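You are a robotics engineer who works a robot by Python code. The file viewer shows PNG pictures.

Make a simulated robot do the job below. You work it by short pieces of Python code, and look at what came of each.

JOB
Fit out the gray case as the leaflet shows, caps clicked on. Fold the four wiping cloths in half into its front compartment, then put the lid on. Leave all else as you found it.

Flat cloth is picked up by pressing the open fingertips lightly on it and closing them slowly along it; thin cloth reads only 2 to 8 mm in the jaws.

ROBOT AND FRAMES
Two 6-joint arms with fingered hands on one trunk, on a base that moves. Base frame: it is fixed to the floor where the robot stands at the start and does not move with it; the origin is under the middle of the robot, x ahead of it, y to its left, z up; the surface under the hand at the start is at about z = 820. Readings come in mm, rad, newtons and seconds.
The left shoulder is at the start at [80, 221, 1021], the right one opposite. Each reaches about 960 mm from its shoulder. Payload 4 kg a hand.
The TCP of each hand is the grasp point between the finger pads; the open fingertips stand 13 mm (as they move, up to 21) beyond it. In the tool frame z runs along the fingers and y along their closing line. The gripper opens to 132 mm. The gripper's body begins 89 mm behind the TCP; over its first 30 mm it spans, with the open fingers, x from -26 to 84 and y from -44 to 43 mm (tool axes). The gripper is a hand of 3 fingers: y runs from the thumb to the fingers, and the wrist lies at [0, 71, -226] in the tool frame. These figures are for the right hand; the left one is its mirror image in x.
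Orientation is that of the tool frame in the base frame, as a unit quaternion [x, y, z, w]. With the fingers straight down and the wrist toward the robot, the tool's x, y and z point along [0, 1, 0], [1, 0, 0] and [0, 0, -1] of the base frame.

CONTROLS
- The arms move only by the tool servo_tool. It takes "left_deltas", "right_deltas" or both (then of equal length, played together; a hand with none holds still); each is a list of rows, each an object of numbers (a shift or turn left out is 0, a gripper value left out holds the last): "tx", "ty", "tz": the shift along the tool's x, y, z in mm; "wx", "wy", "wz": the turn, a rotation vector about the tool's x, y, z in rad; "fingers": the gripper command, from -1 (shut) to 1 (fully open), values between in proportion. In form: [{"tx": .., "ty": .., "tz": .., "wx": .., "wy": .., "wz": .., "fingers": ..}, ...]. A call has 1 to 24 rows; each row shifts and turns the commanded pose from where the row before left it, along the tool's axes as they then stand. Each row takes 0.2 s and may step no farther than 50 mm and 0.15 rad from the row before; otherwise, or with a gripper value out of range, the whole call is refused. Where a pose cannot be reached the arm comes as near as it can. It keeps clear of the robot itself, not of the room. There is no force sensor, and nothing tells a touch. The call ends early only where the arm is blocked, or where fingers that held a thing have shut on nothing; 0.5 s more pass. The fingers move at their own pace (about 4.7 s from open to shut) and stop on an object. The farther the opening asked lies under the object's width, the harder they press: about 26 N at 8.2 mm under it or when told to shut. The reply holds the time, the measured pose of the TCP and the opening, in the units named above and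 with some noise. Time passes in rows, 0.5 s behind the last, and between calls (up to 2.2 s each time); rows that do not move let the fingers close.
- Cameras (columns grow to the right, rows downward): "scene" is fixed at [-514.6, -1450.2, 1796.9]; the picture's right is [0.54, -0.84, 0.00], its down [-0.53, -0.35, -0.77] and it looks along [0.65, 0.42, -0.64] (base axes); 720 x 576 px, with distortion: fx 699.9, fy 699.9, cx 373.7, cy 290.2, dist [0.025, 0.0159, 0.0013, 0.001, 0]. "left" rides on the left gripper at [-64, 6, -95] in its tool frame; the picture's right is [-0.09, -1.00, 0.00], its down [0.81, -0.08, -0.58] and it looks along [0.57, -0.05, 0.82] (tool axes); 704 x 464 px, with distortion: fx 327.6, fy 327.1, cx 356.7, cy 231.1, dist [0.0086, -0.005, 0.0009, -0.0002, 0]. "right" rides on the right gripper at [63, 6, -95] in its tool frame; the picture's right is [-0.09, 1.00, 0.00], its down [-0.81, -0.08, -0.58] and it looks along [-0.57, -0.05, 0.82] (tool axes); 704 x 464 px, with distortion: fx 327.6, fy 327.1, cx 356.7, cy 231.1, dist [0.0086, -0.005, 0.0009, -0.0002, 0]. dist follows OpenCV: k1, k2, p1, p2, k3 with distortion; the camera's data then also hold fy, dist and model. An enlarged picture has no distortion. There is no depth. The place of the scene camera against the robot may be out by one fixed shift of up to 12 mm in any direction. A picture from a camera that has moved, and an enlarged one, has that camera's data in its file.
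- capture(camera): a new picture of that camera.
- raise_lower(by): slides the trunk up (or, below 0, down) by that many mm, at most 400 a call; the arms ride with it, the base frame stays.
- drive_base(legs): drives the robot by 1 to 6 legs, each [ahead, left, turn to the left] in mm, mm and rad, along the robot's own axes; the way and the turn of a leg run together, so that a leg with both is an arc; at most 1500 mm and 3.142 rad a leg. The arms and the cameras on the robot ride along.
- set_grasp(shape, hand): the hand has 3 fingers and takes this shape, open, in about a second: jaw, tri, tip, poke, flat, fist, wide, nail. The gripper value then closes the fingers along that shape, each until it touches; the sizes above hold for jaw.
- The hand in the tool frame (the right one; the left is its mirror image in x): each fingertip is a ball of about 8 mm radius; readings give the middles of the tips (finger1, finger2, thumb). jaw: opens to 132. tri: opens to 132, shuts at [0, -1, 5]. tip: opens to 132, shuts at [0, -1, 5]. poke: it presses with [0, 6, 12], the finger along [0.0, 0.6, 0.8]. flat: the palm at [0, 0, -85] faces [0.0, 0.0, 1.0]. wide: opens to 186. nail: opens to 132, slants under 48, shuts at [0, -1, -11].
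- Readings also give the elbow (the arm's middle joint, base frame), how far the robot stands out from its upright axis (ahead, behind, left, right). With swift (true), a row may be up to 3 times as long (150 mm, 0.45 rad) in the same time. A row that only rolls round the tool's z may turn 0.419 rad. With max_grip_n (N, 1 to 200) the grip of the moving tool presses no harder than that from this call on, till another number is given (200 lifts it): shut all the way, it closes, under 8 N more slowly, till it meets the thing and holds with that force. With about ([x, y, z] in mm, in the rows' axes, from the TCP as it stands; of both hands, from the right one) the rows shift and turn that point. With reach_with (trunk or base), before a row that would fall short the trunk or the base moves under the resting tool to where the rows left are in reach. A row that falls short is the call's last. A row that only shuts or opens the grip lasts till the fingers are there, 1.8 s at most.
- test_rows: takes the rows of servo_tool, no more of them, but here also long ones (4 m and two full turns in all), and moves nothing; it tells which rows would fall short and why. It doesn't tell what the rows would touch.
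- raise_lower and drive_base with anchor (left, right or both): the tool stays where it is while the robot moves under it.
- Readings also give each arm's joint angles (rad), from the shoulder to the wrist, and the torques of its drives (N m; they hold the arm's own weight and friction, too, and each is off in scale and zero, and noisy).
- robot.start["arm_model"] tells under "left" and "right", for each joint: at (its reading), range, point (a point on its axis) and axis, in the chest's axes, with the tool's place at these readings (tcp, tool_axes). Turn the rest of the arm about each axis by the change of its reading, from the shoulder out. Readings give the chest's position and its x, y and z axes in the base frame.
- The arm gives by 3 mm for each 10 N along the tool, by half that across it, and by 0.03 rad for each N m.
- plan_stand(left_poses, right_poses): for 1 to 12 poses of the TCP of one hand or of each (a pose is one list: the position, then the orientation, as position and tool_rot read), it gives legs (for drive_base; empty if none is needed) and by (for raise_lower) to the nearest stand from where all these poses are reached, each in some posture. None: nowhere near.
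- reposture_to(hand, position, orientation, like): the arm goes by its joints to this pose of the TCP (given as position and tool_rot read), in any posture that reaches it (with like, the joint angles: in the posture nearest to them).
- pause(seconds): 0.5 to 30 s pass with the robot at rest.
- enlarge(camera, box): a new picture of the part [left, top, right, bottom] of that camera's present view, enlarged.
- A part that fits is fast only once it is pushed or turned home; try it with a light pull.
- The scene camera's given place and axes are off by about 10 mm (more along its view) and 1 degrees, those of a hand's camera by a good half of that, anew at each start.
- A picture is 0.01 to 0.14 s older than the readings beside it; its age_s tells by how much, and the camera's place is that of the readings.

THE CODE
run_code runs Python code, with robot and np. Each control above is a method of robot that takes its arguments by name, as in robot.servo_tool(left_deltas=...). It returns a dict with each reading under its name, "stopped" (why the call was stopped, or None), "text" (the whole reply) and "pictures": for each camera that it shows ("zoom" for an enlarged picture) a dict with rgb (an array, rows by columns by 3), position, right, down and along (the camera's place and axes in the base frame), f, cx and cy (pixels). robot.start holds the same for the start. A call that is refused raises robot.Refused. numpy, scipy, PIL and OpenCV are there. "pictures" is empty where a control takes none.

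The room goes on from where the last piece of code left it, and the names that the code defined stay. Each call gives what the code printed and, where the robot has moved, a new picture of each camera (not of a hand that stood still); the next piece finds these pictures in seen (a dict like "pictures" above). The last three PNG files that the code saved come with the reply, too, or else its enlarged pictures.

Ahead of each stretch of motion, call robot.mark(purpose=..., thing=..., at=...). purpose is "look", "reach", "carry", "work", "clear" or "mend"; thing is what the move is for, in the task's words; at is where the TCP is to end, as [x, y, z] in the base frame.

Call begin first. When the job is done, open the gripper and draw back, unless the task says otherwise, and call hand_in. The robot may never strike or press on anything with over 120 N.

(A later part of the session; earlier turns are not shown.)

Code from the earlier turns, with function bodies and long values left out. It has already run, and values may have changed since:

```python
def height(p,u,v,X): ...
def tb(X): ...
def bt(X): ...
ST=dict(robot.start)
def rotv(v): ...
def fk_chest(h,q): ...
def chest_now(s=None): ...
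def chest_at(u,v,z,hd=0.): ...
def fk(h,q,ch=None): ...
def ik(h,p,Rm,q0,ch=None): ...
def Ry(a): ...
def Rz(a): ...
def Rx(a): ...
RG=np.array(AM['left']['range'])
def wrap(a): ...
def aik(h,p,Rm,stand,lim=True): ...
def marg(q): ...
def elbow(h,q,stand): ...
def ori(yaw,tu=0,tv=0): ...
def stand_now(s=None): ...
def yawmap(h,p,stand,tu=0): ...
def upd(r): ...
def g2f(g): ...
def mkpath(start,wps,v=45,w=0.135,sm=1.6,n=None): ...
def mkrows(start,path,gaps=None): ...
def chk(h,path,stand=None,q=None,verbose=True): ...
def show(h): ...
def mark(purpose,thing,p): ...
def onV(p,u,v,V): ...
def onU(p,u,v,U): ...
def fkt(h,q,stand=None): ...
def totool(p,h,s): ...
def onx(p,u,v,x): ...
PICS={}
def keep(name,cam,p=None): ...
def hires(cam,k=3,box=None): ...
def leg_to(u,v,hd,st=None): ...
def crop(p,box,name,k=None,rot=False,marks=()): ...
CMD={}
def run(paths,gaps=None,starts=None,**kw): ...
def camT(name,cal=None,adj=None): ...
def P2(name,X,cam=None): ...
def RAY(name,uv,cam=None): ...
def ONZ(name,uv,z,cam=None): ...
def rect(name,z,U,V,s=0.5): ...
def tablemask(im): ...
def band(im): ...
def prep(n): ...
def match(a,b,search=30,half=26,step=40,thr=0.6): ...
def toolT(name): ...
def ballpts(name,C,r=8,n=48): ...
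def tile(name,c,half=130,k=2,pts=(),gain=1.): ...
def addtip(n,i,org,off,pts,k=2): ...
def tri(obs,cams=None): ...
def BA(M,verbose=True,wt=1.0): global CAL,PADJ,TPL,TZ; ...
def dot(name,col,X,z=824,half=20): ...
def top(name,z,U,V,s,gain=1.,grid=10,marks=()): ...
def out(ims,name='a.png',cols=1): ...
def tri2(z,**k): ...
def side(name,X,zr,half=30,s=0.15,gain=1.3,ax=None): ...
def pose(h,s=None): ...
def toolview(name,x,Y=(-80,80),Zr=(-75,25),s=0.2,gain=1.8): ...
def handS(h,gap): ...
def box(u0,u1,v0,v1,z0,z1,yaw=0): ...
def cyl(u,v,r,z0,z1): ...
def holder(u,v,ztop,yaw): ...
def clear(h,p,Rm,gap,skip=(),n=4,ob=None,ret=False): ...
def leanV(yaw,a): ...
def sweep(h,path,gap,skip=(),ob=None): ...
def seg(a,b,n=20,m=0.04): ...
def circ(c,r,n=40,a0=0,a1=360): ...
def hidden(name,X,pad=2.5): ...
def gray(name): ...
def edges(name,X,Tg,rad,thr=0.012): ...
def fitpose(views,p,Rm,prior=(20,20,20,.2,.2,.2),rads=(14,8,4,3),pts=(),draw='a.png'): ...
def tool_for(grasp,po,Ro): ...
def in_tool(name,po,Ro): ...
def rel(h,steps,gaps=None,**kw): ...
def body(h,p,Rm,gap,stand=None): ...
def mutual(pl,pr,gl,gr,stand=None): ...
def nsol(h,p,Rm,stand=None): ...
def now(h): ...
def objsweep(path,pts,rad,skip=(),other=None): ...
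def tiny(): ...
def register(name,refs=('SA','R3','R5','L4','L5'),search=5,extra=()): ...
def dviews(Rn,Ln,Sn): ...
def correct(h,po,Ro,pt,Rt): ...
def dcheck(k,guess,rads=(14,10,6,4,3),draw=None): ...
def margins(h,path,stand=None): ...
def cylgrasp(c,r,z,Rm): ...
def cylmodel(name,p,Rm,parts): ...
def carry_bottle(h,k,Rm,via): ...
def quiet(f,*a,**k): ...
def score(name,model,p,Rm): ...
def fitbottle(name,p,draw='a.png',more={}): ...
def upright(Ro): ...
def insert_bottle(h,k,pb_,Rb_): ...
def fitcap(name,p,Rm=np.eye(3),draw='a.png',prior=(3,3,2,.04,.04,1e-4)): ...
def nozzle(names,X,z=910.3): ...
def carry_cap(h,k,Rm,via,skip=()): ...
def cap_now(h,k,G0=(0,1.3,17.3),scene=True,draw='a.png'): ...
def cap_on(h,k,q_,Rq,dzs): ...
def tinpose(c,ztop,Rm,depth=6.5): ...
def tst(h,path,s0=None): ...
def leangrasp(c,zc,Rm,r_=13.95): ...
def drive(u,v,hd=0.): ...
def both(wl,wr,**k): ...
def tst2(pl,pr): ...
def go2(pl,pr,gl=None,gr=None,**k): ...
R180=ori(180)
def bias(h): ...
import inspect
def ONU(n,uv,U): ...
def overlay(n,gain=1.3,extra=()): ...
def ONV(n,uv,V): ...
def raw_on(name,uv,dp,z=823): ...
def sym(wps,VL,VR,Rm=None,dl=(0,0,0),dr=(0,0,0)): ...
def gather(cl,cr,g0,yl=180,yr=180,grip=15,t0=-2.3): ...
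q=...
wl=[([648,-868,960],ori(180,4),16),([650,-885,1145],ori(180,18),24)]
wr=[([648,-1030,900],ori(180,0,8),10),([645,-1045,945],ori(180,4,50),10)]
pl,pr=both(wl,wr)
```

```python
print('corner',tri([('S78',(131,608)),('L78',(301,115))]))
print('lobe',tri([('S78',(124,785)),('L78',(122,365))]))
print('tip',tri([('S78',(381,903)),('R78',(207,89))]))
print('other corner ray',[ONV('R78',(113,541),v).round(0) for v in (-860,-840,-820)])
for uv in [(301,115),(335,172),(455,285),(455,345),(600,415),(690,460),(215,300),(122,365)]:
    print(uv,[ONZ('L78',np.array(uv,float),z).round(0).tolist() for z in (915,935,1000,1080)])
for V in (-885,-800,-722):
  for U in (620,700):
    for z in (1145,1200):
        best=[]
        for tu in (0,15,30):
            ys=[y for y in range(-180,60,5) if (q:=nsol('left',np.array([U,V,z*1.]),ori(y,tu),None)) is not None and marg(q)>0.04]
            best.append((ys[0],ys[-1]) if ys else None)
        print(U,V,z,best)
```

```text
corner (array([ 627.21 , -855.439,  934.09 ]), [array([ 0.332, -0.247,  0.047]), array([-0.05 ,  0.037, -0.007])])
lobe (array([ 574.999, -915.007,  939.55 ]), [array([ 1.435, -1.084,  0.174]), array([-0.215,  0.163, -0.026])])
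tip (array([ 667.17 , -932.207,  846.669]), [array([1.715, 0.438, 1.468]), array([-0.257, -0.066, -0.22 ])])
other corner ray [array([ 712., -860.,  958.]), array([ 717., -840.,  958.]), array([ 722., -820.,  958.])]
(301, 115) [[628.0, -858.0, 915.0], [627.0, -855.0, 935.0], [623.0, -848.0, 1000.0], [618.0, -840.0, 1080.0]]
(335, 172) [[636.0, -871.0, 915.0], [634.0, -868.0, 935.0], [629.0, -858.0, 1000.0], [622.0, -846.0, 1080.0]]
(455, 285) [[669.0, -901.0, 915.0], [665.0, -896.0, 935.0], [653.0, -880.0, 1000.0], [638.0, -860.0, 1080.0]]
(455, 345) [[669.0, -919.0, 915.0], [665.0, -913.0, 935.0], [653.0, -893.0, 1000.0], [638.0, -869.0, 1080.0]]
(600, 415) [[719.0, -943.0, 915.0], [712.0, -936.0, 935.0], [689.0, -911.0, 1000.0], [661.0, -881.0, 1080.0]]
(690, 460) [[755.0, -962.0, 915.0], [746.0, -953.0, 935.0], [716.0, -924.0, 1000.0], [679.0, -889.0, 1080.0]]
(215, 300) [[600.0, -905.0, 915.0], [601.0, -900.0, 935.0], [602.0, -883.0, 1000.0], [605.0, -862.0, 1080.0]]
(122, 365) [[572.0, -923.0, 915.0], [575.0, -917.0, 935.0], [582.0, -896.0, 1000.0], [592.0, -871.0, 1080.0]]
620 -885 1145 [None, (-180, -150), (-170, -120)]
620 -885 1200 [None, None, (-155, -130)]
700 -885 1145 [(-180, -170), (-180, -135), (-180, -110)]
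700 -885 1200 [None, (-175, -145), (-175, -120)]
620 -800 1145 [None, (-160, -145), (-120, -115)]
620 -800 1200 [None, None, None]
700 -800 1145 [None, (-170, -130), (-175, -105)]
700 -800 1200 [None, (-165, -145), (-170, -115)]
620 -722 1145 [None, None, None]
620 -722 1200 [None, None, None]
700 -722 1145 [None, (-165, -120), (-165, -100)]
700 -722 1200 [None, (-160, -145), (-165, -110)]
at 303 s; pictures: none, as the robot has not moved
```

```python
def side_ori(az,tau):
    a,t=np.radians(az),np.radians(tau); z=np.array([np.sin(t)*np.cos(a),np.sin(t)*np.sin(a),-np.cos(t)]); y=np.array([-np.sin(a),np.cos(a),0.]); return np.column_stack([np.cross(y,z),y,z])
print(tb(ST['left_elbow']).round(0),tb(ST['right_elbow']).round(0))
for az in (25,35,45,55):
    for tau in (30,45,55):
        Rm=side_ori(az,tau); p=np.array([594,-911,962.]); q=nsol('right',p,Rm,None)
        print(az,tau,None if q is None else (q.round(2).tolist(),round(marg(q),2)),clear('right',p,Rm,50,(),1),end=' '); mutual([CMD['left']],[(p,Rm)],2,50)
for uv in [(124,785),(150,720),(160,650),(165,560),(180,450)]: print(uv,[ONV('S78',uv,v).round(0).tolist() for v in (-915,-905,-895)])
for uv in [(180,823),(250,860),(310,866),(370,885)]: print(uv,[ONV('S78',uv,v).round(0).tolist() for v in (-950,-940,-930)])
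for uv in [(1230-693,630),(1190-693,740),(1160-693,850),(1125-693,970),(1090-693,287),(1000-693,213),(1200-693,410)]: print('R',uv,[ONV('R78',uv,v).round(0).tolist() for v in (-945,-930,-915,-900)])
```

```text
[ 354. -798. 1044.] [  225. -1168.  1015.]
25 30 ([-0.86, 0.03, 0.0, 2.07, -0.88, -1.83, -1.32], np.float64(0.18)) [(63.8, 'wF', 'f10.0')] mutual (-38.0, 'fore', 'wrist', 0)
25 45 ([-0.92, -0.12, 0.0, 2.11, -0.96, -1.62, -1.05], np.float64(0.39)) [(61.7, 'wF', 'f10.0')] mutual (-16.8, 'fore', 'wrist', 0)
25 55 ([-0.96, -0.2, 0.0, 2.1, -1.06, -1.49, -0.84], np.float64(0.47)) [(60.8, 'wF', 'f10.0')] mutual (-0.9, 'fore', 'wrist', 0)
35 30 ([-0.82, -0.01, 0.0, 2.12, -0.79, -1.69, -1.45], np.float64(0.32)) [(64.7, 'wF', 'f10.0')] mutual (-19.9, 'fore', 'wrist', 0)
35 45 ([-0.85, -0.17, 0.0, 2.17, -0.86, -1.44, -1.19], np.float64(0.4)) [(62.5, 'wF', 'f10.0')] mutual (9.9, 'fore', 'wrist', 0)
35 55 ([-0.87, -0.26, 0.0, 2.15, -0.95, -1.27, -0.96], np.float64(0.41)) [(61.5, 'wF', 'f10.0')] mutual (31.5, 'fore', 'wrist', 0)
45 30 ([-0.76, -0.05, 0.0, 2.16, -0.68, -1.56, -1.6], np.float64(0.41)) [(65.6, 'wF', 'f10.0')] mutual (-0.4, 'fore', 'wrist', 0)
45 45 ([-0.76, -0.21, 0.0, 2.2, -0.71, -1.27, -1.36], np.float64(0.36)) [(63.4, 'wF', 'f10.0')] mutual (37.3, 'fore', 'wrist', 0)
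45 55 ([-0.75, -0.31, 0.0, 2.19, -0.78, -1.06, -1.15], np.float64(0.38)) [(62.3, 'wF', 'f10.0')] mutual (63.6, 'fore', 'wrist', 0)
55 30 ([-0.7, -0.07, 0.0, 2.18, -0.55, -1.44, -1.77], np.float64(0.38)) [(66.3, 'wF', 'f10.0')] mutual (20.2, 'fore', 'wrist', 0)
55 45 ([-0.65, -0.23, 0.0, 2.22, -0.51, -1.12, -1.58], np.float64(0.35)) [(64.2, 'wF', 'f10.0')] mutual (64.5, 'fore', 'wrist', 0)
55 55 ([-0.62, -0.32, 0.0, 2.2, -0.53, -0.88, -1.43], np.float64(0.37)) [(63.2, 'wF', 'f10.0')] mutual (93.1, 'fore', 'wrist', 0)
(124, 785) [[573.0, -915.0, 941.0], [582.0, -905.0, 927.0], [591.0, -895.0, 913.0]]
(150, 720) [[581.0, -915.0, 962.0], [591.0, -905.0, 948.0], [600.0, -895.0, 934.0]]
(160, 650) [[583.0, -915.0, 988.0], [593.0, -905.0, 974.0], [602.0, -895.0, 961.0]]
(165, 560) [[583.0, -915.0, 1022.0], [593.0, -905.0, 1009.0], [602.0, -895.0, 997.0]]
(180, 450) [[586.0, -915.0, 1060.0], [596.0, -905.0, 1048.0], [605.0, -895.0, 1036.0]]
(180, 823) [[562.0, -950.0, 961.0], [571.0, -940.0, 947.0], [581.0, -930.0, 932.0]]
(250, 860) [[590.0, -950.0, 928.0], [600.0, -940.0, 913.0], [610.0, -930.0, 898.0]]
(310, 866) [[615.0, -950.0, 909.0], [625.0, -940.0, 894.0], [636.0, -930.0, 879.0]]
(370, 885) [[641.0, -950.0, 884.0], [652.0, -940.0, 869.0], [663.0, -930.0, 853.0]]
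R (537, 630) [[596.0, -945.0, 980.0], [594.0, -930.0, 981.0], [591.0, -915.0, 983.0], [589.0, -900.0, 984.0]]
R (497, 740) [[606.0, -945.0, 1003.0], [604.0, -930.0, 1006.0], [602.0, -915.0, 1009.0], [600.0, -900.0, 1012.0]]
R (467, 850) [[613.0, -945.0, 1026.0], [612.0, -930.0, 1031.0], [611.0, -915.0, 1035.0], [609.0, -900.0, 1040.0]]
R (432, 970) [[622.0, -945.0, 1051.0], [621.0, -930.0, 1057.0], [620.0, -915.0, 1064.0], [620.0, -900.0, 1070.0]]
R (397, 287) [[623.0, -945.0, 902.0], [623.0, -930.0, 899.0], [622.0, -915.0, 895.0], [621.0, -900.0, 891.0]]
R (307, 213) [[643.0, -945.0, 884.0], [644.0, -930.0, 879.0], [644.0, -915.0, 874.0], [645.0, -900.0, 869.0]]
R (507, 410) [[600.0, -945.0, 931.0], [598.0, -930.0, 930.0], [596.0, -915.0, 928.0], [594.0, -900.0, 926.0]]
at 303 s; pictures: none, as the robot has not moved
```

```python
Rg=side_ori(45,50); pg=np.array([596,-912,958.])
P=mkpath(CMD['right'],[([590,-1000,985],side_ori(55,50),22),(pg-52*Rg[:,2],Rg,20),(pg,Rg,14)])
print(tst('right',P),margins('right',P),len(P)); sweep('right',P,56); mutual([CMD['left']],P,2,56)
mark('mend','blue wiping cloth',pg)
r=run({'right':P},{'right':56},{'right':CMD['right']})
keep('L79','left',hires('left',2,(100,0,500,280))); keep('S79','scene',hires('scene',6,(405,260,525,400)))
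out([np.clip(PICS['S79']['pic']['rgb']*1.7,0,255).astype(np.uint8),np.clip(PICS['L79']['pic']['rgb']*1.4,0,255).astype(np.uint8)],'a.png',2)
```

```text
(True, 'every row is in reach') 0.09 13
right clearance [(47.4, 'wF', 'f10.0', 0), (55.5, 'wR', 'f10.0', 0), (69.6, 'sF', 'f10.0', 0), (76.5, 'sR', 'f10.0', 0), (89.2, 'div', 'th0.0', 0), (98.8, 'floor', 'f10.0', 0)]
mutual (53.7, 'fore', 'wrist', 12)
right p [ 595.5 -911.2  958.1] yaw 135.37 z [ 0.539  0.547 -0.641] gap 55.1 q [-0.747, -0.265, 0.0, 2.192, -0.731, -1.143, -1.26]
   err [-0.5  0.8  0.1] [ 0.19 -0.04  0.37] t 307.8
at 308 s; pictures: scene, right, a.png
```

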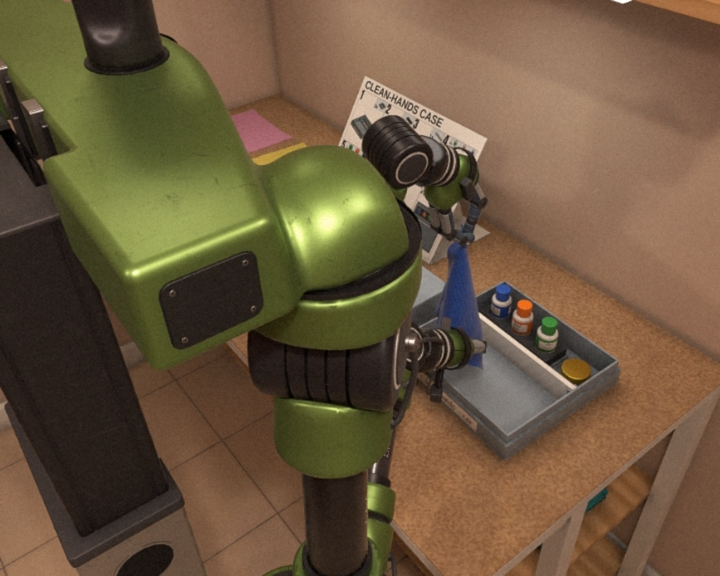

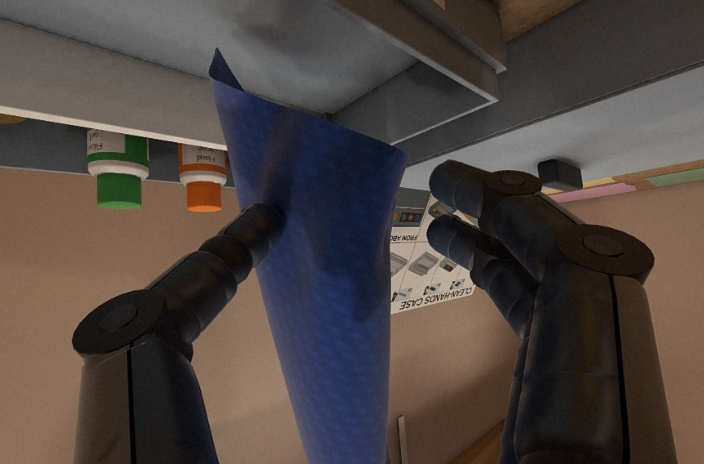

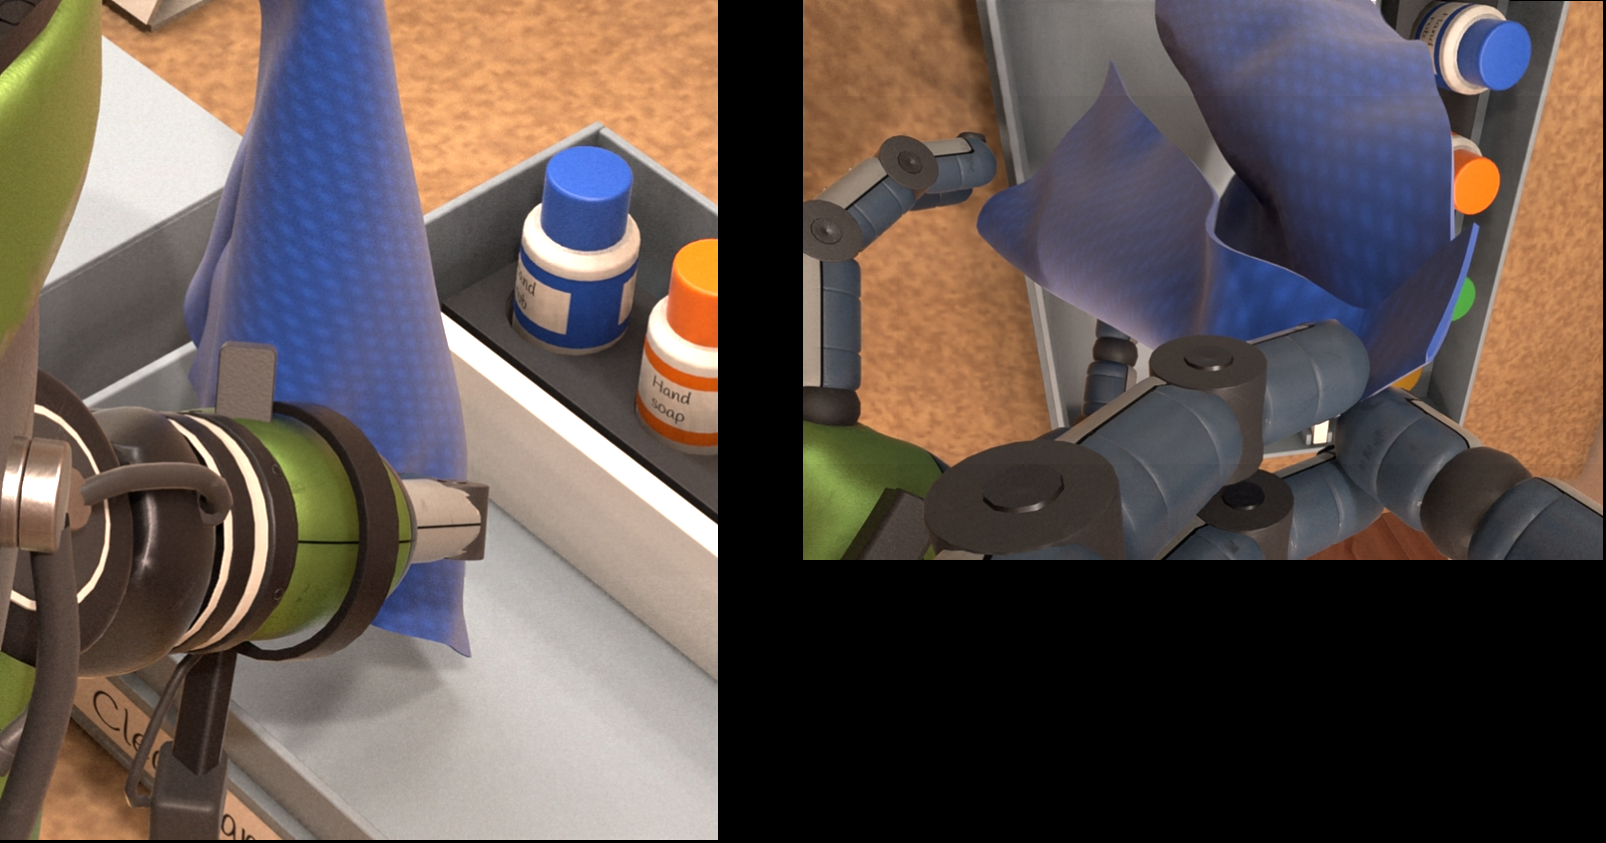

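```python
s0=stand_now()
for dz in (0,100,190):
  st=(s0[0],s0[1],s0[2]+dz,s0[3])
  for V in (-960,-885,-800,-722,-650):
    row=[]
    for U in (560,650,740):
        best=None
        for tu in (-15,0,15,30):
          for tv in (-30,-15,0,15,30):
            ys=[y for y in range(-180,90,5) if (q:=nsol('left',np.array([U,V,1145.]),ori(y,tu,tv),st)) is not None and marg(q)>0.05]
            if ys and (best is None or ys[-1]>best[1]): best=(ys[0],ys[-1],tu,tv)
        row.append(best)
    print(dz,V,row)
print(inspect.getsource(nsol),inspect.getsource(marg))
```

```text
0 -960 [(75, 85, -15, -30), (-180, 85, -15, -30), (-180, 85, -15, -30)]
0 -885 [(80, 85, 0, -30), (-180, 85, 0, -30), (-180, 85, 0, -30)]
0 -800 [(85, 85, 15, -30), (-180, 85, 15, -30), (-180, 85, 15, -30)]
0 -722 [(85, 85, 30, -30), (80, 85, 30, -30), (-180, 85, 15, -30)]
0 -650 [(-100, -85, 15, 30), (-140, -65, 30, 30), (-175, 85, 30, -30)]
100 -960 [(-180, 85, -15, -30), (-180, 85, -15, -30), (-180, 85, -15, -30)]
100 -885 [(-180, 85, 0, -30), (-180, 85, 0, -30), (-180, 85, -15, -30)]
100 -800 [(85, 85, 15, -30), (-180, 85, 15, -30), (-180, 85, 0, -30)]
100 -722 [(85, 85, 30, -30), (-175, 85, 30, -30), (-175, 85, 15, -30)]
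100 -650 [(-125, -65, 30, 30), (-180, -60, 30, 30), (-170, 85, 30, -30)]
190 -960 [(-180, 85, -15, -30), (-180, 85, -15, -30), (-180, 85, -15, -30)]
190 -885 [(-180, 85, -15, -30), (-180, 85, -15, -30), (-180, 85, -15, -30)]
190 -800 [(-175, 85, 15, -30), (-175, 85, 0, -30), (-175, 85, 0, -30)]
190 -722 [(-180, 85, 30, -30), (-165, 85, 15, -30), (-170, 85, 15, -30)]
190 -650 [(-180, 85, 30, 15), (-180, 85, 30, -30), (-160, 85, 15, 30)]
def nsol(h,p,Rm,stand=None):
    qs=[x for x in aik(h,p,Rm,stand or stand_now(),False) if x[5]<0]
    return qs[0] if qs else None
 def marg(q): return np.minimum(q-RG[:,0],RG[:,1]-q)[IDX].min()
at 308 s; pictures: none, as the robot has not moved
```

```python
print(RG.round(2))
def yrange(h,p,tu,tv,st,y0,step,m=0.05):
    y=y0; last=None; qp=None
    while abs(y-y0)<300:
        q=nsol(h,p,ori(y,tu,tv),st)
        if q is None or marg(q)<m or (qp is not None and np.abs(q-qp).max()>0.6):
            if last is not None or abs(y-y0)>40: break
        else: last=y; qp=q
        y+=step
    return last,(None if qp is None else qp.round(2).tolist())
for dz in (0,190):
  st=(s0[0],s0[1],s0[2]+dz,s0[3])
  for V in (-885,-800,-722):
    for U in (600,680):
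        res=[(yrange('left',np.array([U,V,1145.]),tu,tv,st,-175,5),tu,tv) for tu in (0,15,30) for tv in (-15,0,15,30)]
        res=[r_ for r_ in res if r_[0][0] is not None]; res.sort(key=lambda a:-a[0][0])
        print(dz,V,U,res[0] if res else None,[r_[0][0] for r_ in res if r_[1]==15 and r_[2]==0])
```

```text
[[-1.87  1.87]
 [-1.15  2.16]
 [ 0.    0.  ]
 [ 0.03  2.57]
 [-2.86  2.86]
 [-2.01  2.01]
 [-3.    3.  ]]
0 -885 600 ((-105, [-0.89, 0.28, 0.0, 2.13, -1.7, -1.94, -2.1]), 30, 30) [-155]
0 -885 680 ((-95, [-0.74, 0.42, 0.0, 1.91, -1.61, -1.94, -1.9]), 30, 30) [-140]
0 -800 600 ((-95, [-0.72, 0.18, 0.0, 2.3, -1.65, -1.92, -2.05]), 30, 30) []
0 -800 680 ((-85, [-0.58, 0.34, 0.0, 2.07, -1.56, -1.94, -1.86]), 30, 30) [-135]
0 -722 600 ((-95, [-0.48, 0.24, 0.0, 2.3, -1.57, -1.95, -2.31]), 15, 30) []
0 -722 680 ((-90, [-0.31, 0.3, 0.0, 2.28, -1.2, -1.92, -1.97]), 30, 15) [-130]
190 -885 600 ((-90, [-0.58, -0.09, 0.0, 2.21, -0.69, -1.95, -1.04]), 30, -15) [-115]
190 -885 680 ((-85, [-0.46, 0.1, 0.0, 2.01, -0.62, -1.92, -1.04]), 30, -15) [-105]
190 -800 600 ((-80, [-0.31, -0.16, 0.0, 2.3, -0.56, -1.93, -1.1]), 30, -15) [-105]
190 -800 680 ((-75, [-0.23, 0.05, 0.0, 2.08, -0.51, -1.94, -1.08]), 30, -15) [-95]
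190 -722 600 ((-70, [-0.01, -0.17, 0.0, 2.32, -0.43, -1.93, -1.19]), 30, -15) [-90]
190 -722 680 ((-65, [-0.15, 0.06, 0.0, 2.06, -0.7, -1.95, -1.13]), 30, 0) [-85]
at 308 s; pictures: none, as the robot has not moved
```

```python
c=CMD['right']; P=[(c[0]+np.array([1.5,0.5,0])*min(i,3)+Rg[:,1]*min(i,3)*1.5,Rg) for i in range(1,5)]+[(c[0]+np.array([4.5,1.5,0])+Rg[:,1]*4.5,Rg)]*2
r=run({'right':P},{'right':[0]*6},{'right':c},max_grip_n=15)
print(ST['right_fingertips'])
wl=[([640,-862,1115],ori(180,12),9),([622,-847,1078],ori(180,4),9)]
wr=[([604,-975,975],side_ori(70,28),14),([622,-1032,1021],R180,14)]
pl,pr=both(wl,wr)
print([round(float(np.linalg.norm(a[0]-b[0])),1) for a,b in zip(pl,pr)])
ok=tst2(pl,pr); mutual(pl,pr,2,2); sweep('right',pr,2)
```

```text
right p [ 596.8 -906.2  957.9] yaw 135.37 z [ 0.539  0.547 -0.641] gap 7.1 q [-0.757, -0.253, 0.0, 2.182, -0.738, -1.15, -1.255]
   err [-0.5  1.2 -0.1] [ 0.19 -0.04  0.37] t 310.3
[[12.0, 12.2, 5.9], [-11.9, 10.4, 6.0], [-1.1, -14.3, 4.1]]
[193.2, 187.8, 183.3, 181.1, 181.3, 181.2, 179.2, 178.6, 180.7, 185.2, 191.1, 193.6]
reach ok 0.07 0.13 12
mutual (54.1, 'fore', 'wrist', 0)
right clearance [(57.7, 'wF', 'f10.0', 0), (79.8, 'sF', 'f10.0', 0), (111.4, 'floor', 'f10.0', 0), (116.8, 'wR', 'cam', 2), (117.7, 'table', 'f10.0', 0), (120.6, 'wL', 'f10.0', 0)]
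at 310 s; pictures: scene, right
```

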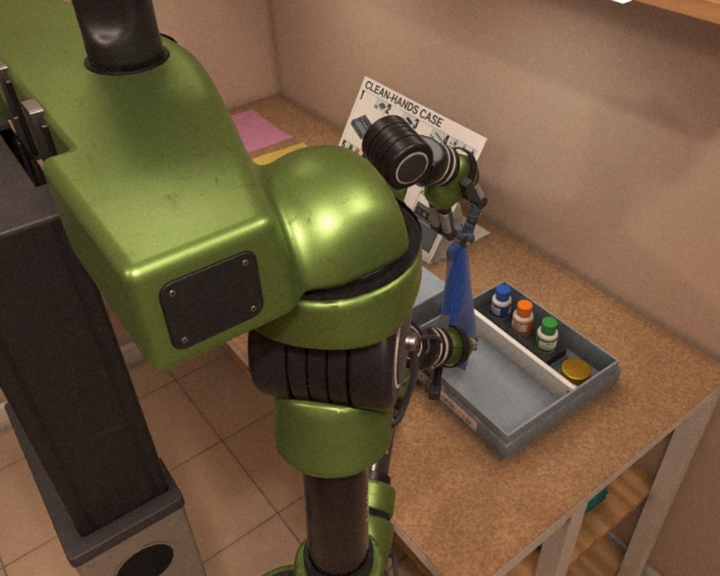

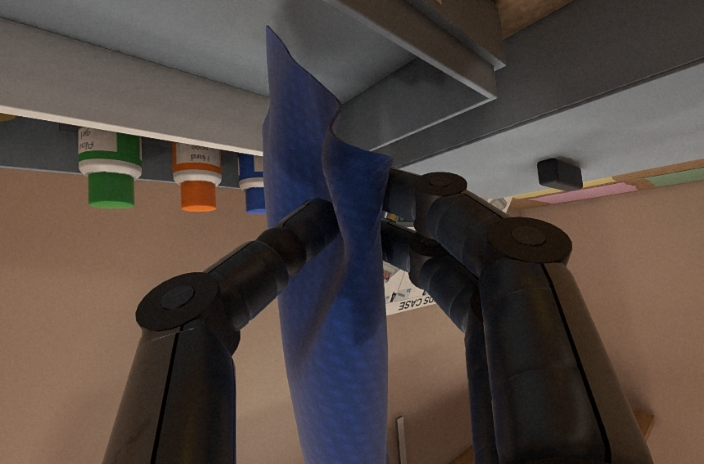

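```python
pl=[CMD['left']]+pl; pr=[CMD['right']]+pr
mark('mend','blue wiping cloth',pr[-1][0])
r=go2(pl,pr,None)
print(ST['left_fingertips'],ST['right_fingertips'])
keep('L80','left',hires('left',2)); keep('R80','right',hires('right',2)); keep('S80','scene',hires('scene',5,(400,250,570,440)))
out([np.clip(PICS['S80']['pic']['rgb']*1.6,0,255).astype(np.uint8)],'a.png')
```

```text
left p [ 621.6 -847.  1079.1] yaw 179.95 z [ 0.072  0.001 -0.997] gap 0.0 q [-0.363, 0.202, 0.0, 2.372, -0.269, -1.831, -2.937]
   err [-0.4 -0.   1.1] [ 0.05 -0.1  -0.05] t 313.5
right p [  622.2 -1030.7  1020.3] yaw -179.86 z [ 0.003  0.008 -1.   ] gap 0.0 q [-0.401, 0.143, 0.0, 2.236, -0.243, -1.705, -2.871]
   err [ 0.2  1.3 -0.7] [ 0.44 -0.17  0.14] t 313.5
[[-12.2, 6.2, 6.5], [12.0, -0.4, 3.9], [-0.3, -6.4, 4.2]] [[12.4, 5.0, 6.0], [-12.0, 3.5, 7.6], [0.4, -9.3, 4.4]]
at 315 s; pictures: scene, right, left, a.png
```

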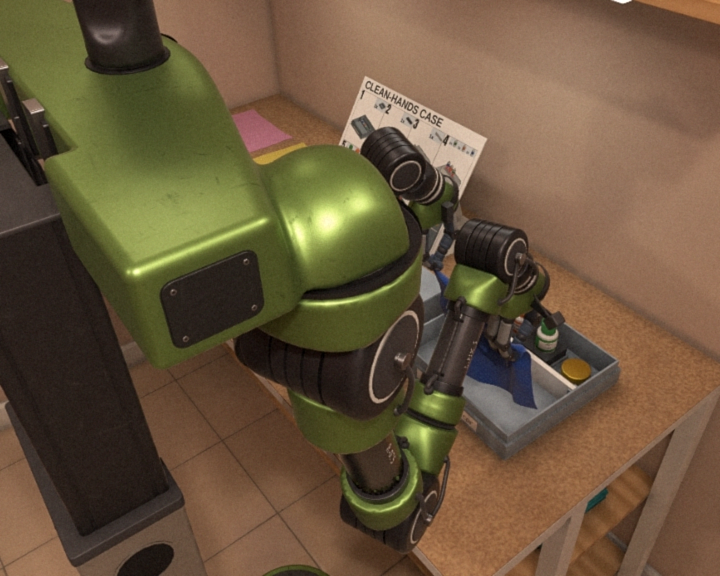

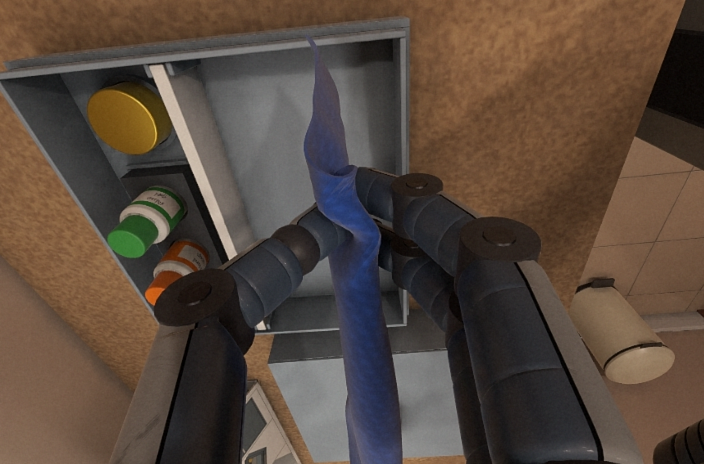

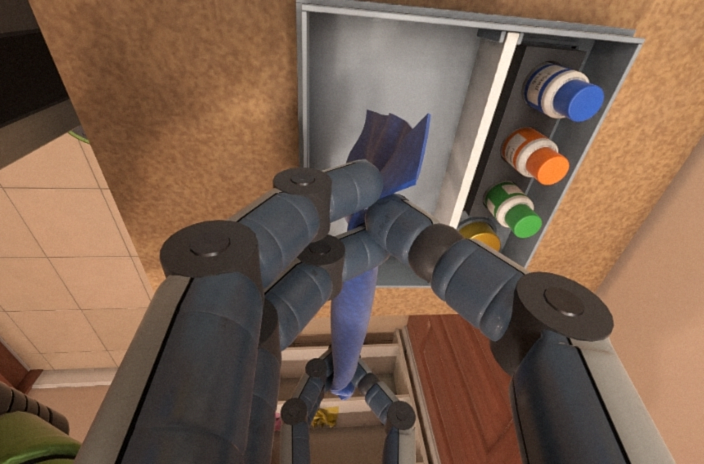

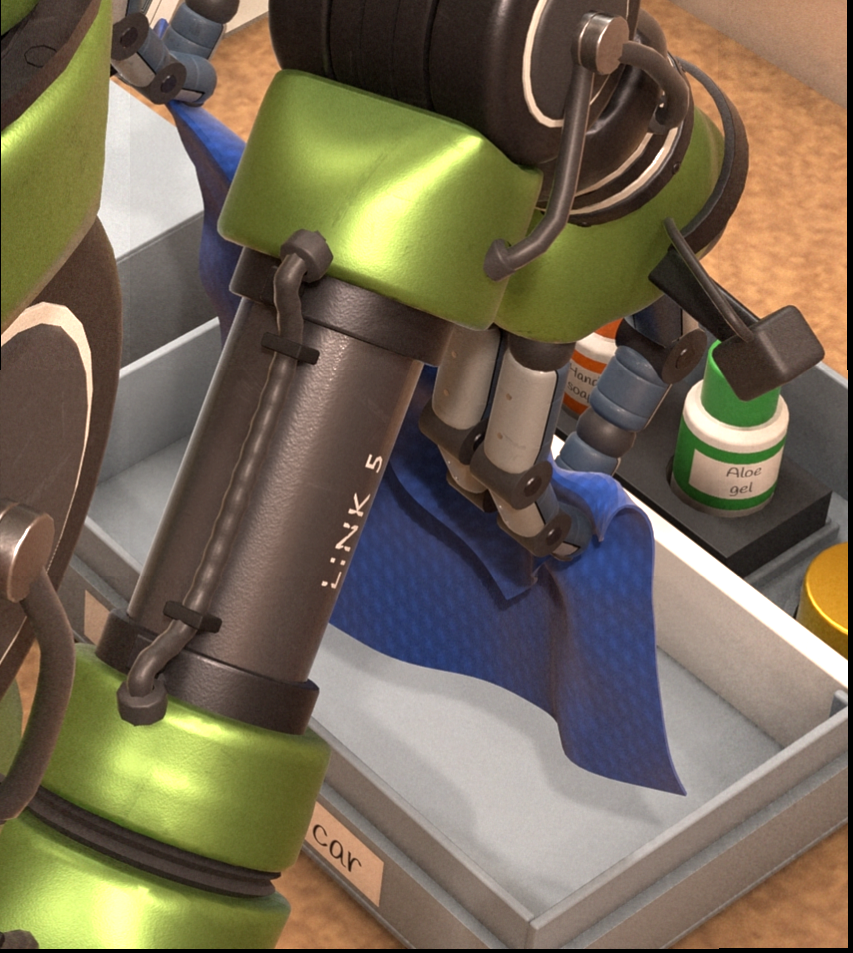

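```python
print('T',tri([('S80',(685,795)),('R80',(616,76))]))
for uv in [(503,602),(535,585),(570,760),(545,712),(440,668),(330,622),(392,475)]: print(uv,[ONU('S80',uv,u).round(0).tolist() for u in (605,615,625,635)])
print('N',[ONZ('L80',np.array([735,222.]),z).round(0).tolist() for z in (860,880,900)])
crop(PICS['L80']['pic'],(640,180,900,620),'a.png',2); crop(PICS['R80']['pic'],(560,50,860,560),'b.png',1.8)
```

```text
T (array([  644.686, -1083.673,   908.696]), [array([-0.959,  1.305, -0.037]), array([ 0.144, -0.196,  0.005])])
(503, 602) [[605.0, -1032.0, 983.0], [615.0, -1024.0, 969.0], [625.0, -1016.0, 956.0], [635.0, -1008.0, 942.0]]
(535, 585) [[605.0, -1044.0, 1000.0], [615.0, -1036.0, 987.0], [625.0, -1028.0, 974.0], [635.0, -1020.0, 960.0]]
(570, 760) [[605.0, -1068.0, 940.0], [615.0, -1061.0, 925.0], [625.0, -1053.0, 911.0], [635.0, -1045.0, 897.0]]
(545, 712) [[605.0, -1056.0, 951.0], [615.0, -1048.0, 937.0], [625.0, -1040.0, 923.0], [635.0, -1032.0, 909.0]]
(440, 668) [[605.0, -1010.0, 932.0], [615.0, -1001.0, 918.0], [625.0, -993.0, 903.0], [635.0, -984.0, 889.0]]
(330, 622) [[605.0, -959.0, 910.0], [615.0, -949.0, 896.0], [625.0, -940.0, 881.0], [635.0, -930.0, 866.0]]
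(392, 475) [[605.0, -980.0, 998.0], [615.0, -971.0, 985.0], [625.0, -961.0, 971.0], [635.0, -952.0, 958.0]]
N [[646.0, -871.0, 860.0], [643.0, -865.0, 880.0], [640.0, -860.0, 900.0]]
at 315 s; pictures: a.png, b.png
```

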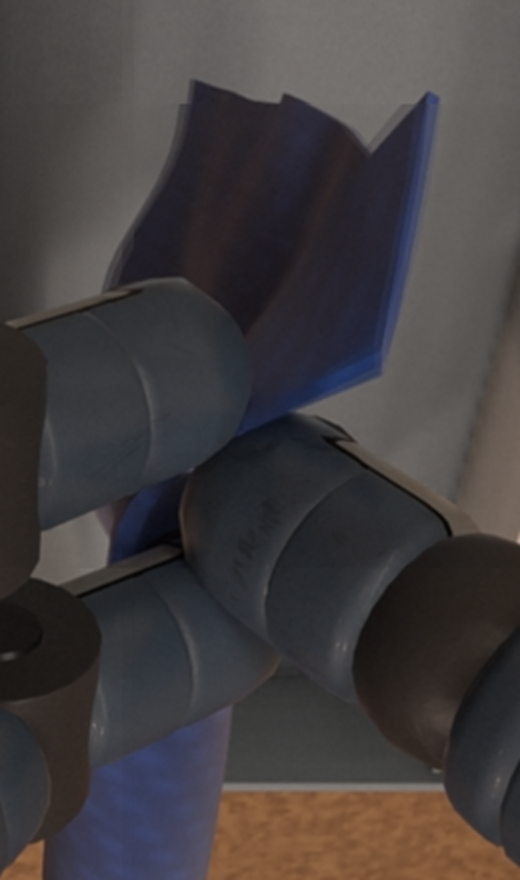

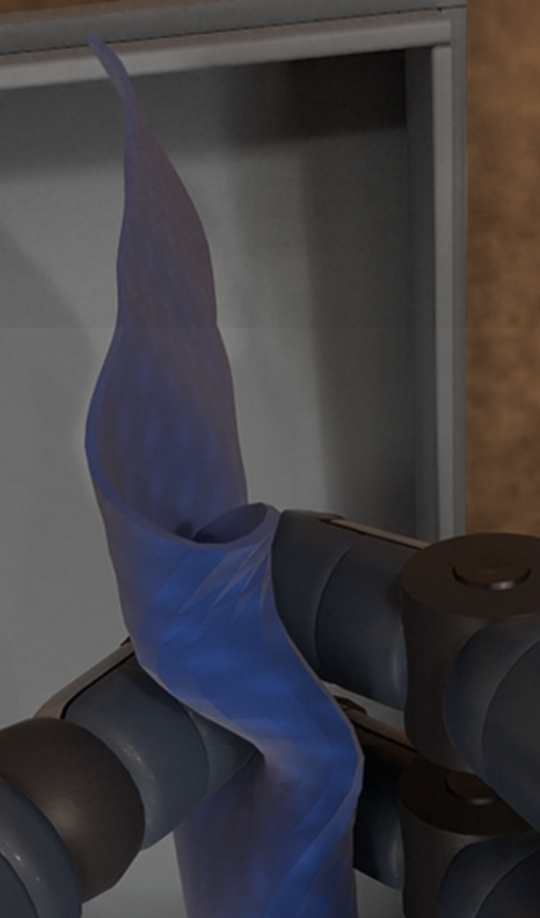

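```python
def WP(ws,V): return [(np.array([w[0],V+(w[4] if len(w)>4 else 0),w[1]],float),ori(180,w[3]),w[2]) for w in ws]
wl=WP([(614,1060,5,3),(603,1036,9,1),(603,1029,8,0),(660,976,14,0),(690,960,11,2),(738,926,17,8)],-840)
wr=WP([(614,976,11.5,0),(603,948,10,0),(603,941,8,0),(660,888,14,0),(690,876,10.5,2),(706,863,6,10,-4)],-1012)
pl,pr=both(wl,wr)
print([round(float(np.linalg.norm(a[0]-b[0])),1) for a,b in zip(pl,pr)])
ok=tst2(pl,pr); sweep('left',pl,14); sweep('right',pr,14); mutual(pl,pr,2,2)
if ok:
    r=go2(pl,pr,None)
    keep('L81','left',hires('left',2)); keep('R81','right',hires('right',2)); keep('S81','scene',hires('scene',6,(410,290,560,440)))
    out([np.clip(PICS['S81']['pic']['rgb']*1.5,0,255).astype(np.uint8)],'a.png')
    out([top(n,830,(575,760),(-1090,-785),0.33,1.4,10) for n in ('L81','R81')],'c.png',1)
```

```text
[193.3, 192.5, 191.9, 191.5, 191.3, 191.5, 192.1, 192.5, 192.7, 192.7, 192.8, 192.8, 192.9, 192.9, 192.8, 192.3, 191.8, 190.8, 189.8, 189.4, 189.5, 189.7]
reach ok 0.07 0.13 22
left clearance [(31.1, 'bbn', 'th0.5', 21), (37.6, 'div', 'th0.0', 21), (38.6, 'bb', 'th0.0', 21), (40.4, 'wL', 'f20.0', 21), (56.2, 'obn', 'th0.7', 21), (59.3, 'ob', 'th0.0', 21)]
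right clearance [(7.5, 'div', 'th1.0', 21), (20.2, 'floor', 'f10.0', 21), (26.5, 'table', 'f10.0', 21), (31.4, 'wF', 'f10.0', 11), (40.0, 'wR', 'f11.3', 21), (44.9, 'sR', 'f10.3', 21)]
mutual (74.0, 'wrist', 'wrist', 4)
left p [ 738.3 -839.7  927.4] yaw 179.81 z [ 0.141  0.005 -0.99 ] gap 0.0 q [-0.262, 0.162, 0.0, 1.859, -0.22, -1.206, -2.882]
   err [0.3 0.3 1.4] [ 0.33 -0.09 -0.15] t 320.0
right p [  706.4 -1013.9   862.7] yaw -179.88 z [ 0.174  0.001 -0.985] gap 0.0 q [-0.398, 0.073, 0.0, 1.765, -0.34, -1.026, -2.707]
   err [ 0.4  2.1 -0.3] [ 0.06 -0.04  0.13] t 320.0
at 320 s; pictures: scene, right, left, a.png, c.png
```

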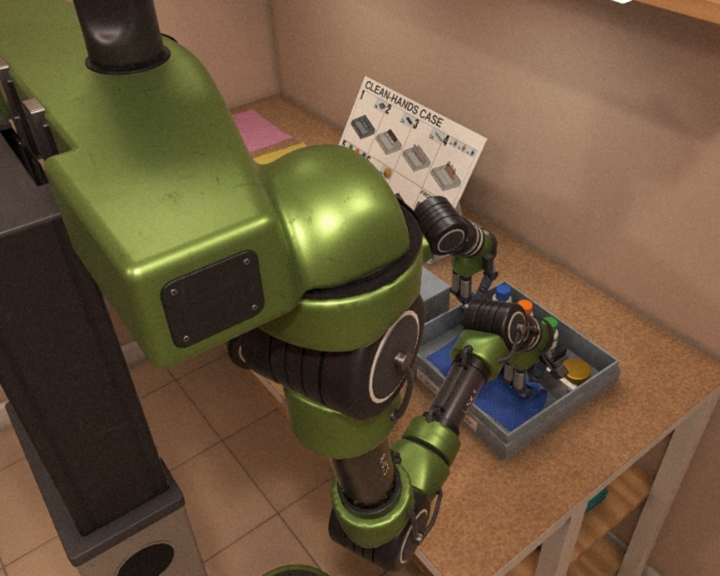

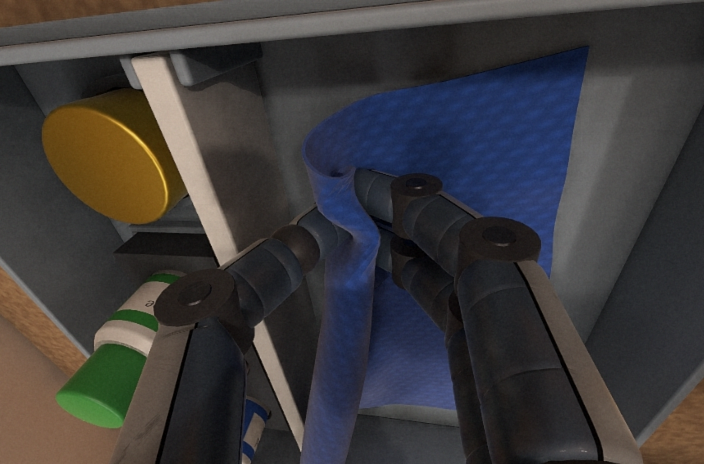

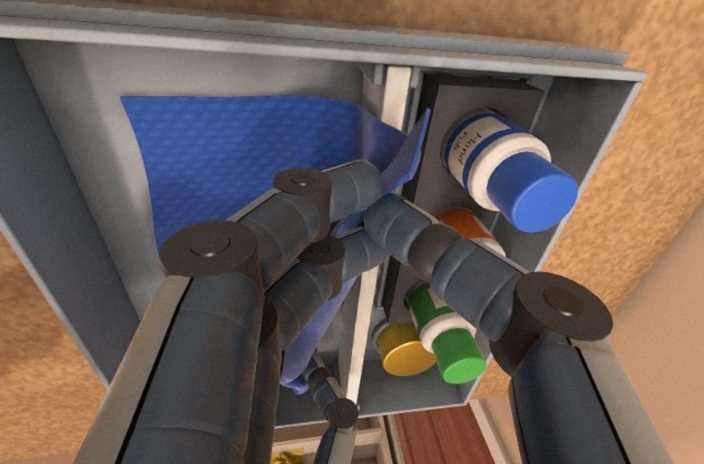

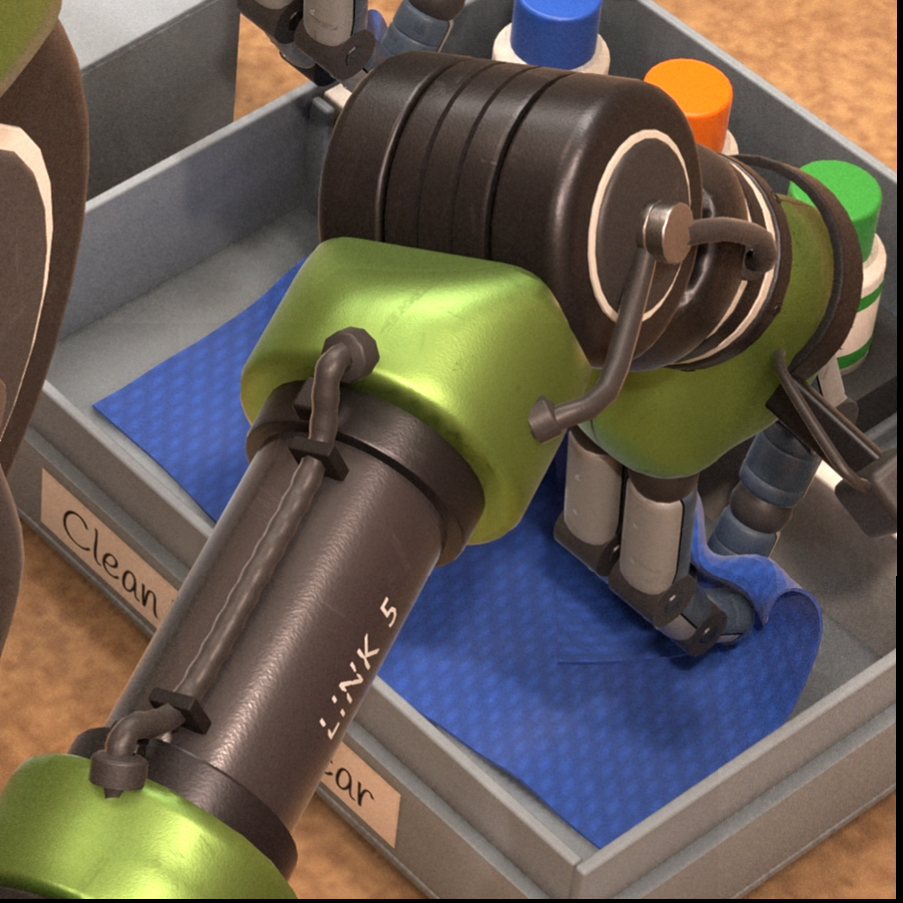

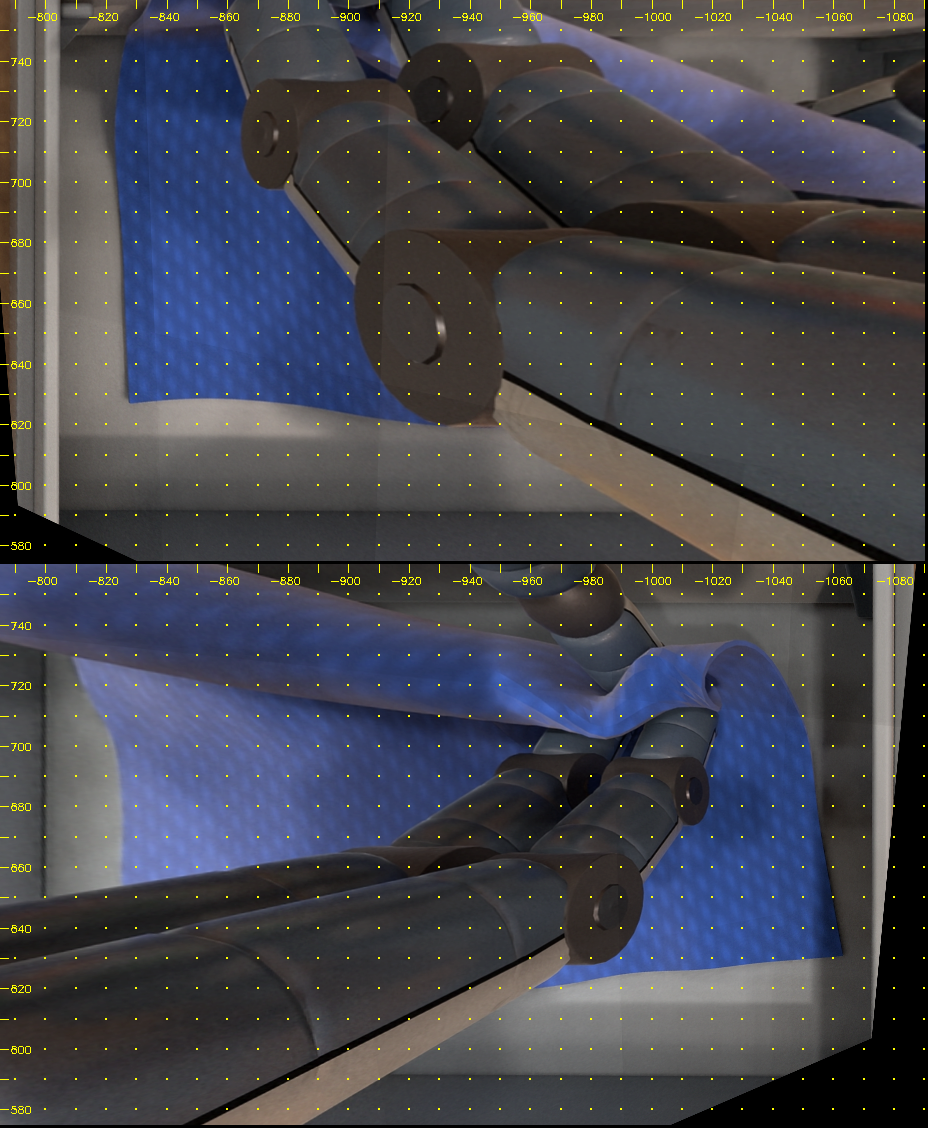

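```python
WL=[(746,927,8,-840),(754,928,8,-840),(758,932,8,-840),(756,942,7,-841),(740,950,5,-843),(715,944,3,-847),(690,925,1,-851),(670,897,0,-854),(662,870,0,-855),(660,853,0,-855)]
WR=[(708,864,11,-1016),(710,866,12,-1016),(711,871,12,-1016),(712,883,11,-1017),(708,899,8,-1020),(696,908,4,-1026),(680,903,1,-1032),(667,886,0,-1035),(662,866,0,-1036),(661,853,0,-1036)]
pl=[(np.array([u,v,z],float),ori(180,t)) for u,z,t,v in WL]; pr=[(np.array([u,v,z],float),ori(180,t)) for u,z,t,v in WR]
G=[6,11,17,23,29,35,42,42,42,42]
ok=tst2(pl,pr); sweep('left',pl,G); sweep('right',pr,G)
if ok:
    mark('reach','edge of the blue wiping cloth',pr[-1][0])
    r=go2(pl,pr,[42]*10)
    print(ST['left_fingertips'],ST['right_fingertips'])
    keep('L82','left',hires('left',2)); keep('R82','right',hires('right',2))
    out([top('L82',829.5,(600,740),(-910,-805),0.16,1.5,10),top('R82',829.5,(600,740),(-1080,-975),0.16,2.,10)],'a.png',2)
```

```text
Traceback (most recent call last):
  File "code94", line 7, in tst2
    ok='would fall short' not in t; print('reach ok' if ok else t[:400],margins('left',pl),margins('right',pr),len(pl)); return ok
                                                                        ~~~~~~~^^^^^^^^^^^
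  File "code59", line 3, in margins
    m=[nsol(h,*x,stand) for x in path]; return round(min(-9 if x is None else marg(x) for x in m),2)
       ~~~~^^^^^^^^^^^^
  File "code40", line 3, in nsol
    qs=[x for x in aik(h,p,Rm,stand or stand_now(),False) if x[5]<0]
                   ~~~^^^^^^^^^^^^^^^^^^^^^^^^^^^^^^^^^^^
  File "code8", line 7, in aik
    C=Rz(stand[3]); w=C.T@(np.asarray(p,float)+Rm@WR-np.array(stand[:3]))-np.array([77.4,s*221,0]); Rc=C.T@Rm
                                               ~~^~~
ValueError: matmul: Input operand 1 has a mismatch in its core dimension 0, with gufunc signature (n?,k),(k,m?)->(n?,m?) (size 10 is different from 3)
at 320 s; pictures: scene
```

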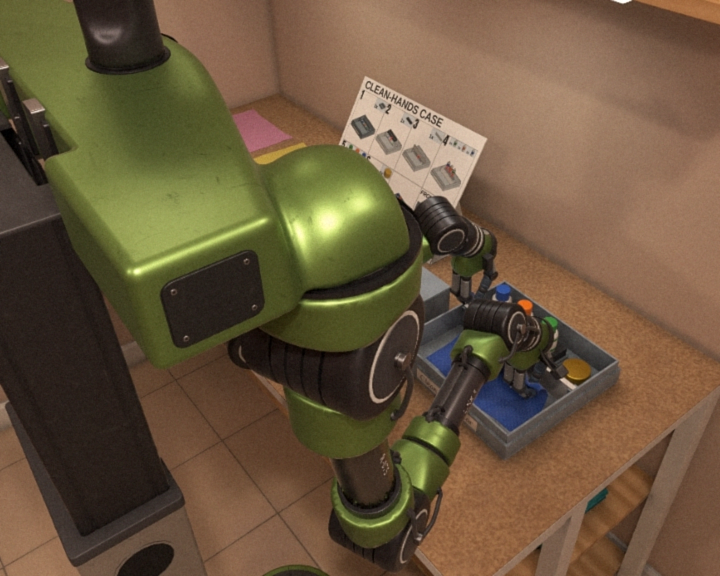

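```python
WR=np.array([0,71.,-226.])
ok=tst2(pl,pr); sweep('left',pl,G); sweep('right',pr,G)
if ok:
    mark('reach','edge of the blue wiping cloth',pr[-1][0])
    r=go2(pl,pr,[42]*10)
    print(ST['left_fingertips'],ST['right_fingertips'])
    keep('L82','left',hires('left',2)); keep('R82','right',hires('right',2))
    out([top('L82',829.5,(600,740),(-910,-805),0.16,1.5,10),top('R82',829.5,(600,740),(-1080,-975),0.16,2.,10)],'a.png',2)
```

```text
reach ok 0.11 0.18 10
left clearance [(12.7, 'floor', 'f10.0', 9), (14.4, 'wF', 'f11.7', 9), (14.9, 'bbn', 'th0.0', 2), (19.0, 'table', 'f10.0', 9), (24.6, 'sF', 'f11.0', 9), (30.0, 'bb', 'th0.0', 1)]
right clearance [(6.0, 'div', 'th0.5', 2), (12.7, 'floor', 'f10.0', 9), (15.4, 'wF', 'f11.7', 9), (19.0, 'table', 'f10.0', 9), (19.9, 'wR', 'f11.5', 9), (24.8, 'sR', 'f10.5', 9)]
left p [ 660.5 -853.9  854. ] yaw 179.89 z [ 0.003  0.008 -1.   ] gap 42.2 q [-0.332, 0.016, 0.0, 1.85, -0.241, -1.203, -2.791]
   err [0.5 1.1 1. ] [ 0.44 -0.17 -0.11] t 322.5
right p [  661.2 -1033.6   852.6] yaw -179.54 z [ 0.001  0.002 -1.   ] gap 42.0 q [-0.358, 0.04, 0.0, 1.819, -0.229, -1.197, -2.794]
   err [ 0.2  2.4 -0.4] [ 0.09 -0.07  0.46] t 322.5
[[-12.2, 28.1, 5.7], [11.8, 29.1, 4.8], [-0.1, -30.4, 3.5]] [[11.6, 29.6, 5.4], [-11.5, 28.9, 5.1], [0.0, -29.8, 4.3]]
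at 322 s; pictures: scene, right, left, a.png
```

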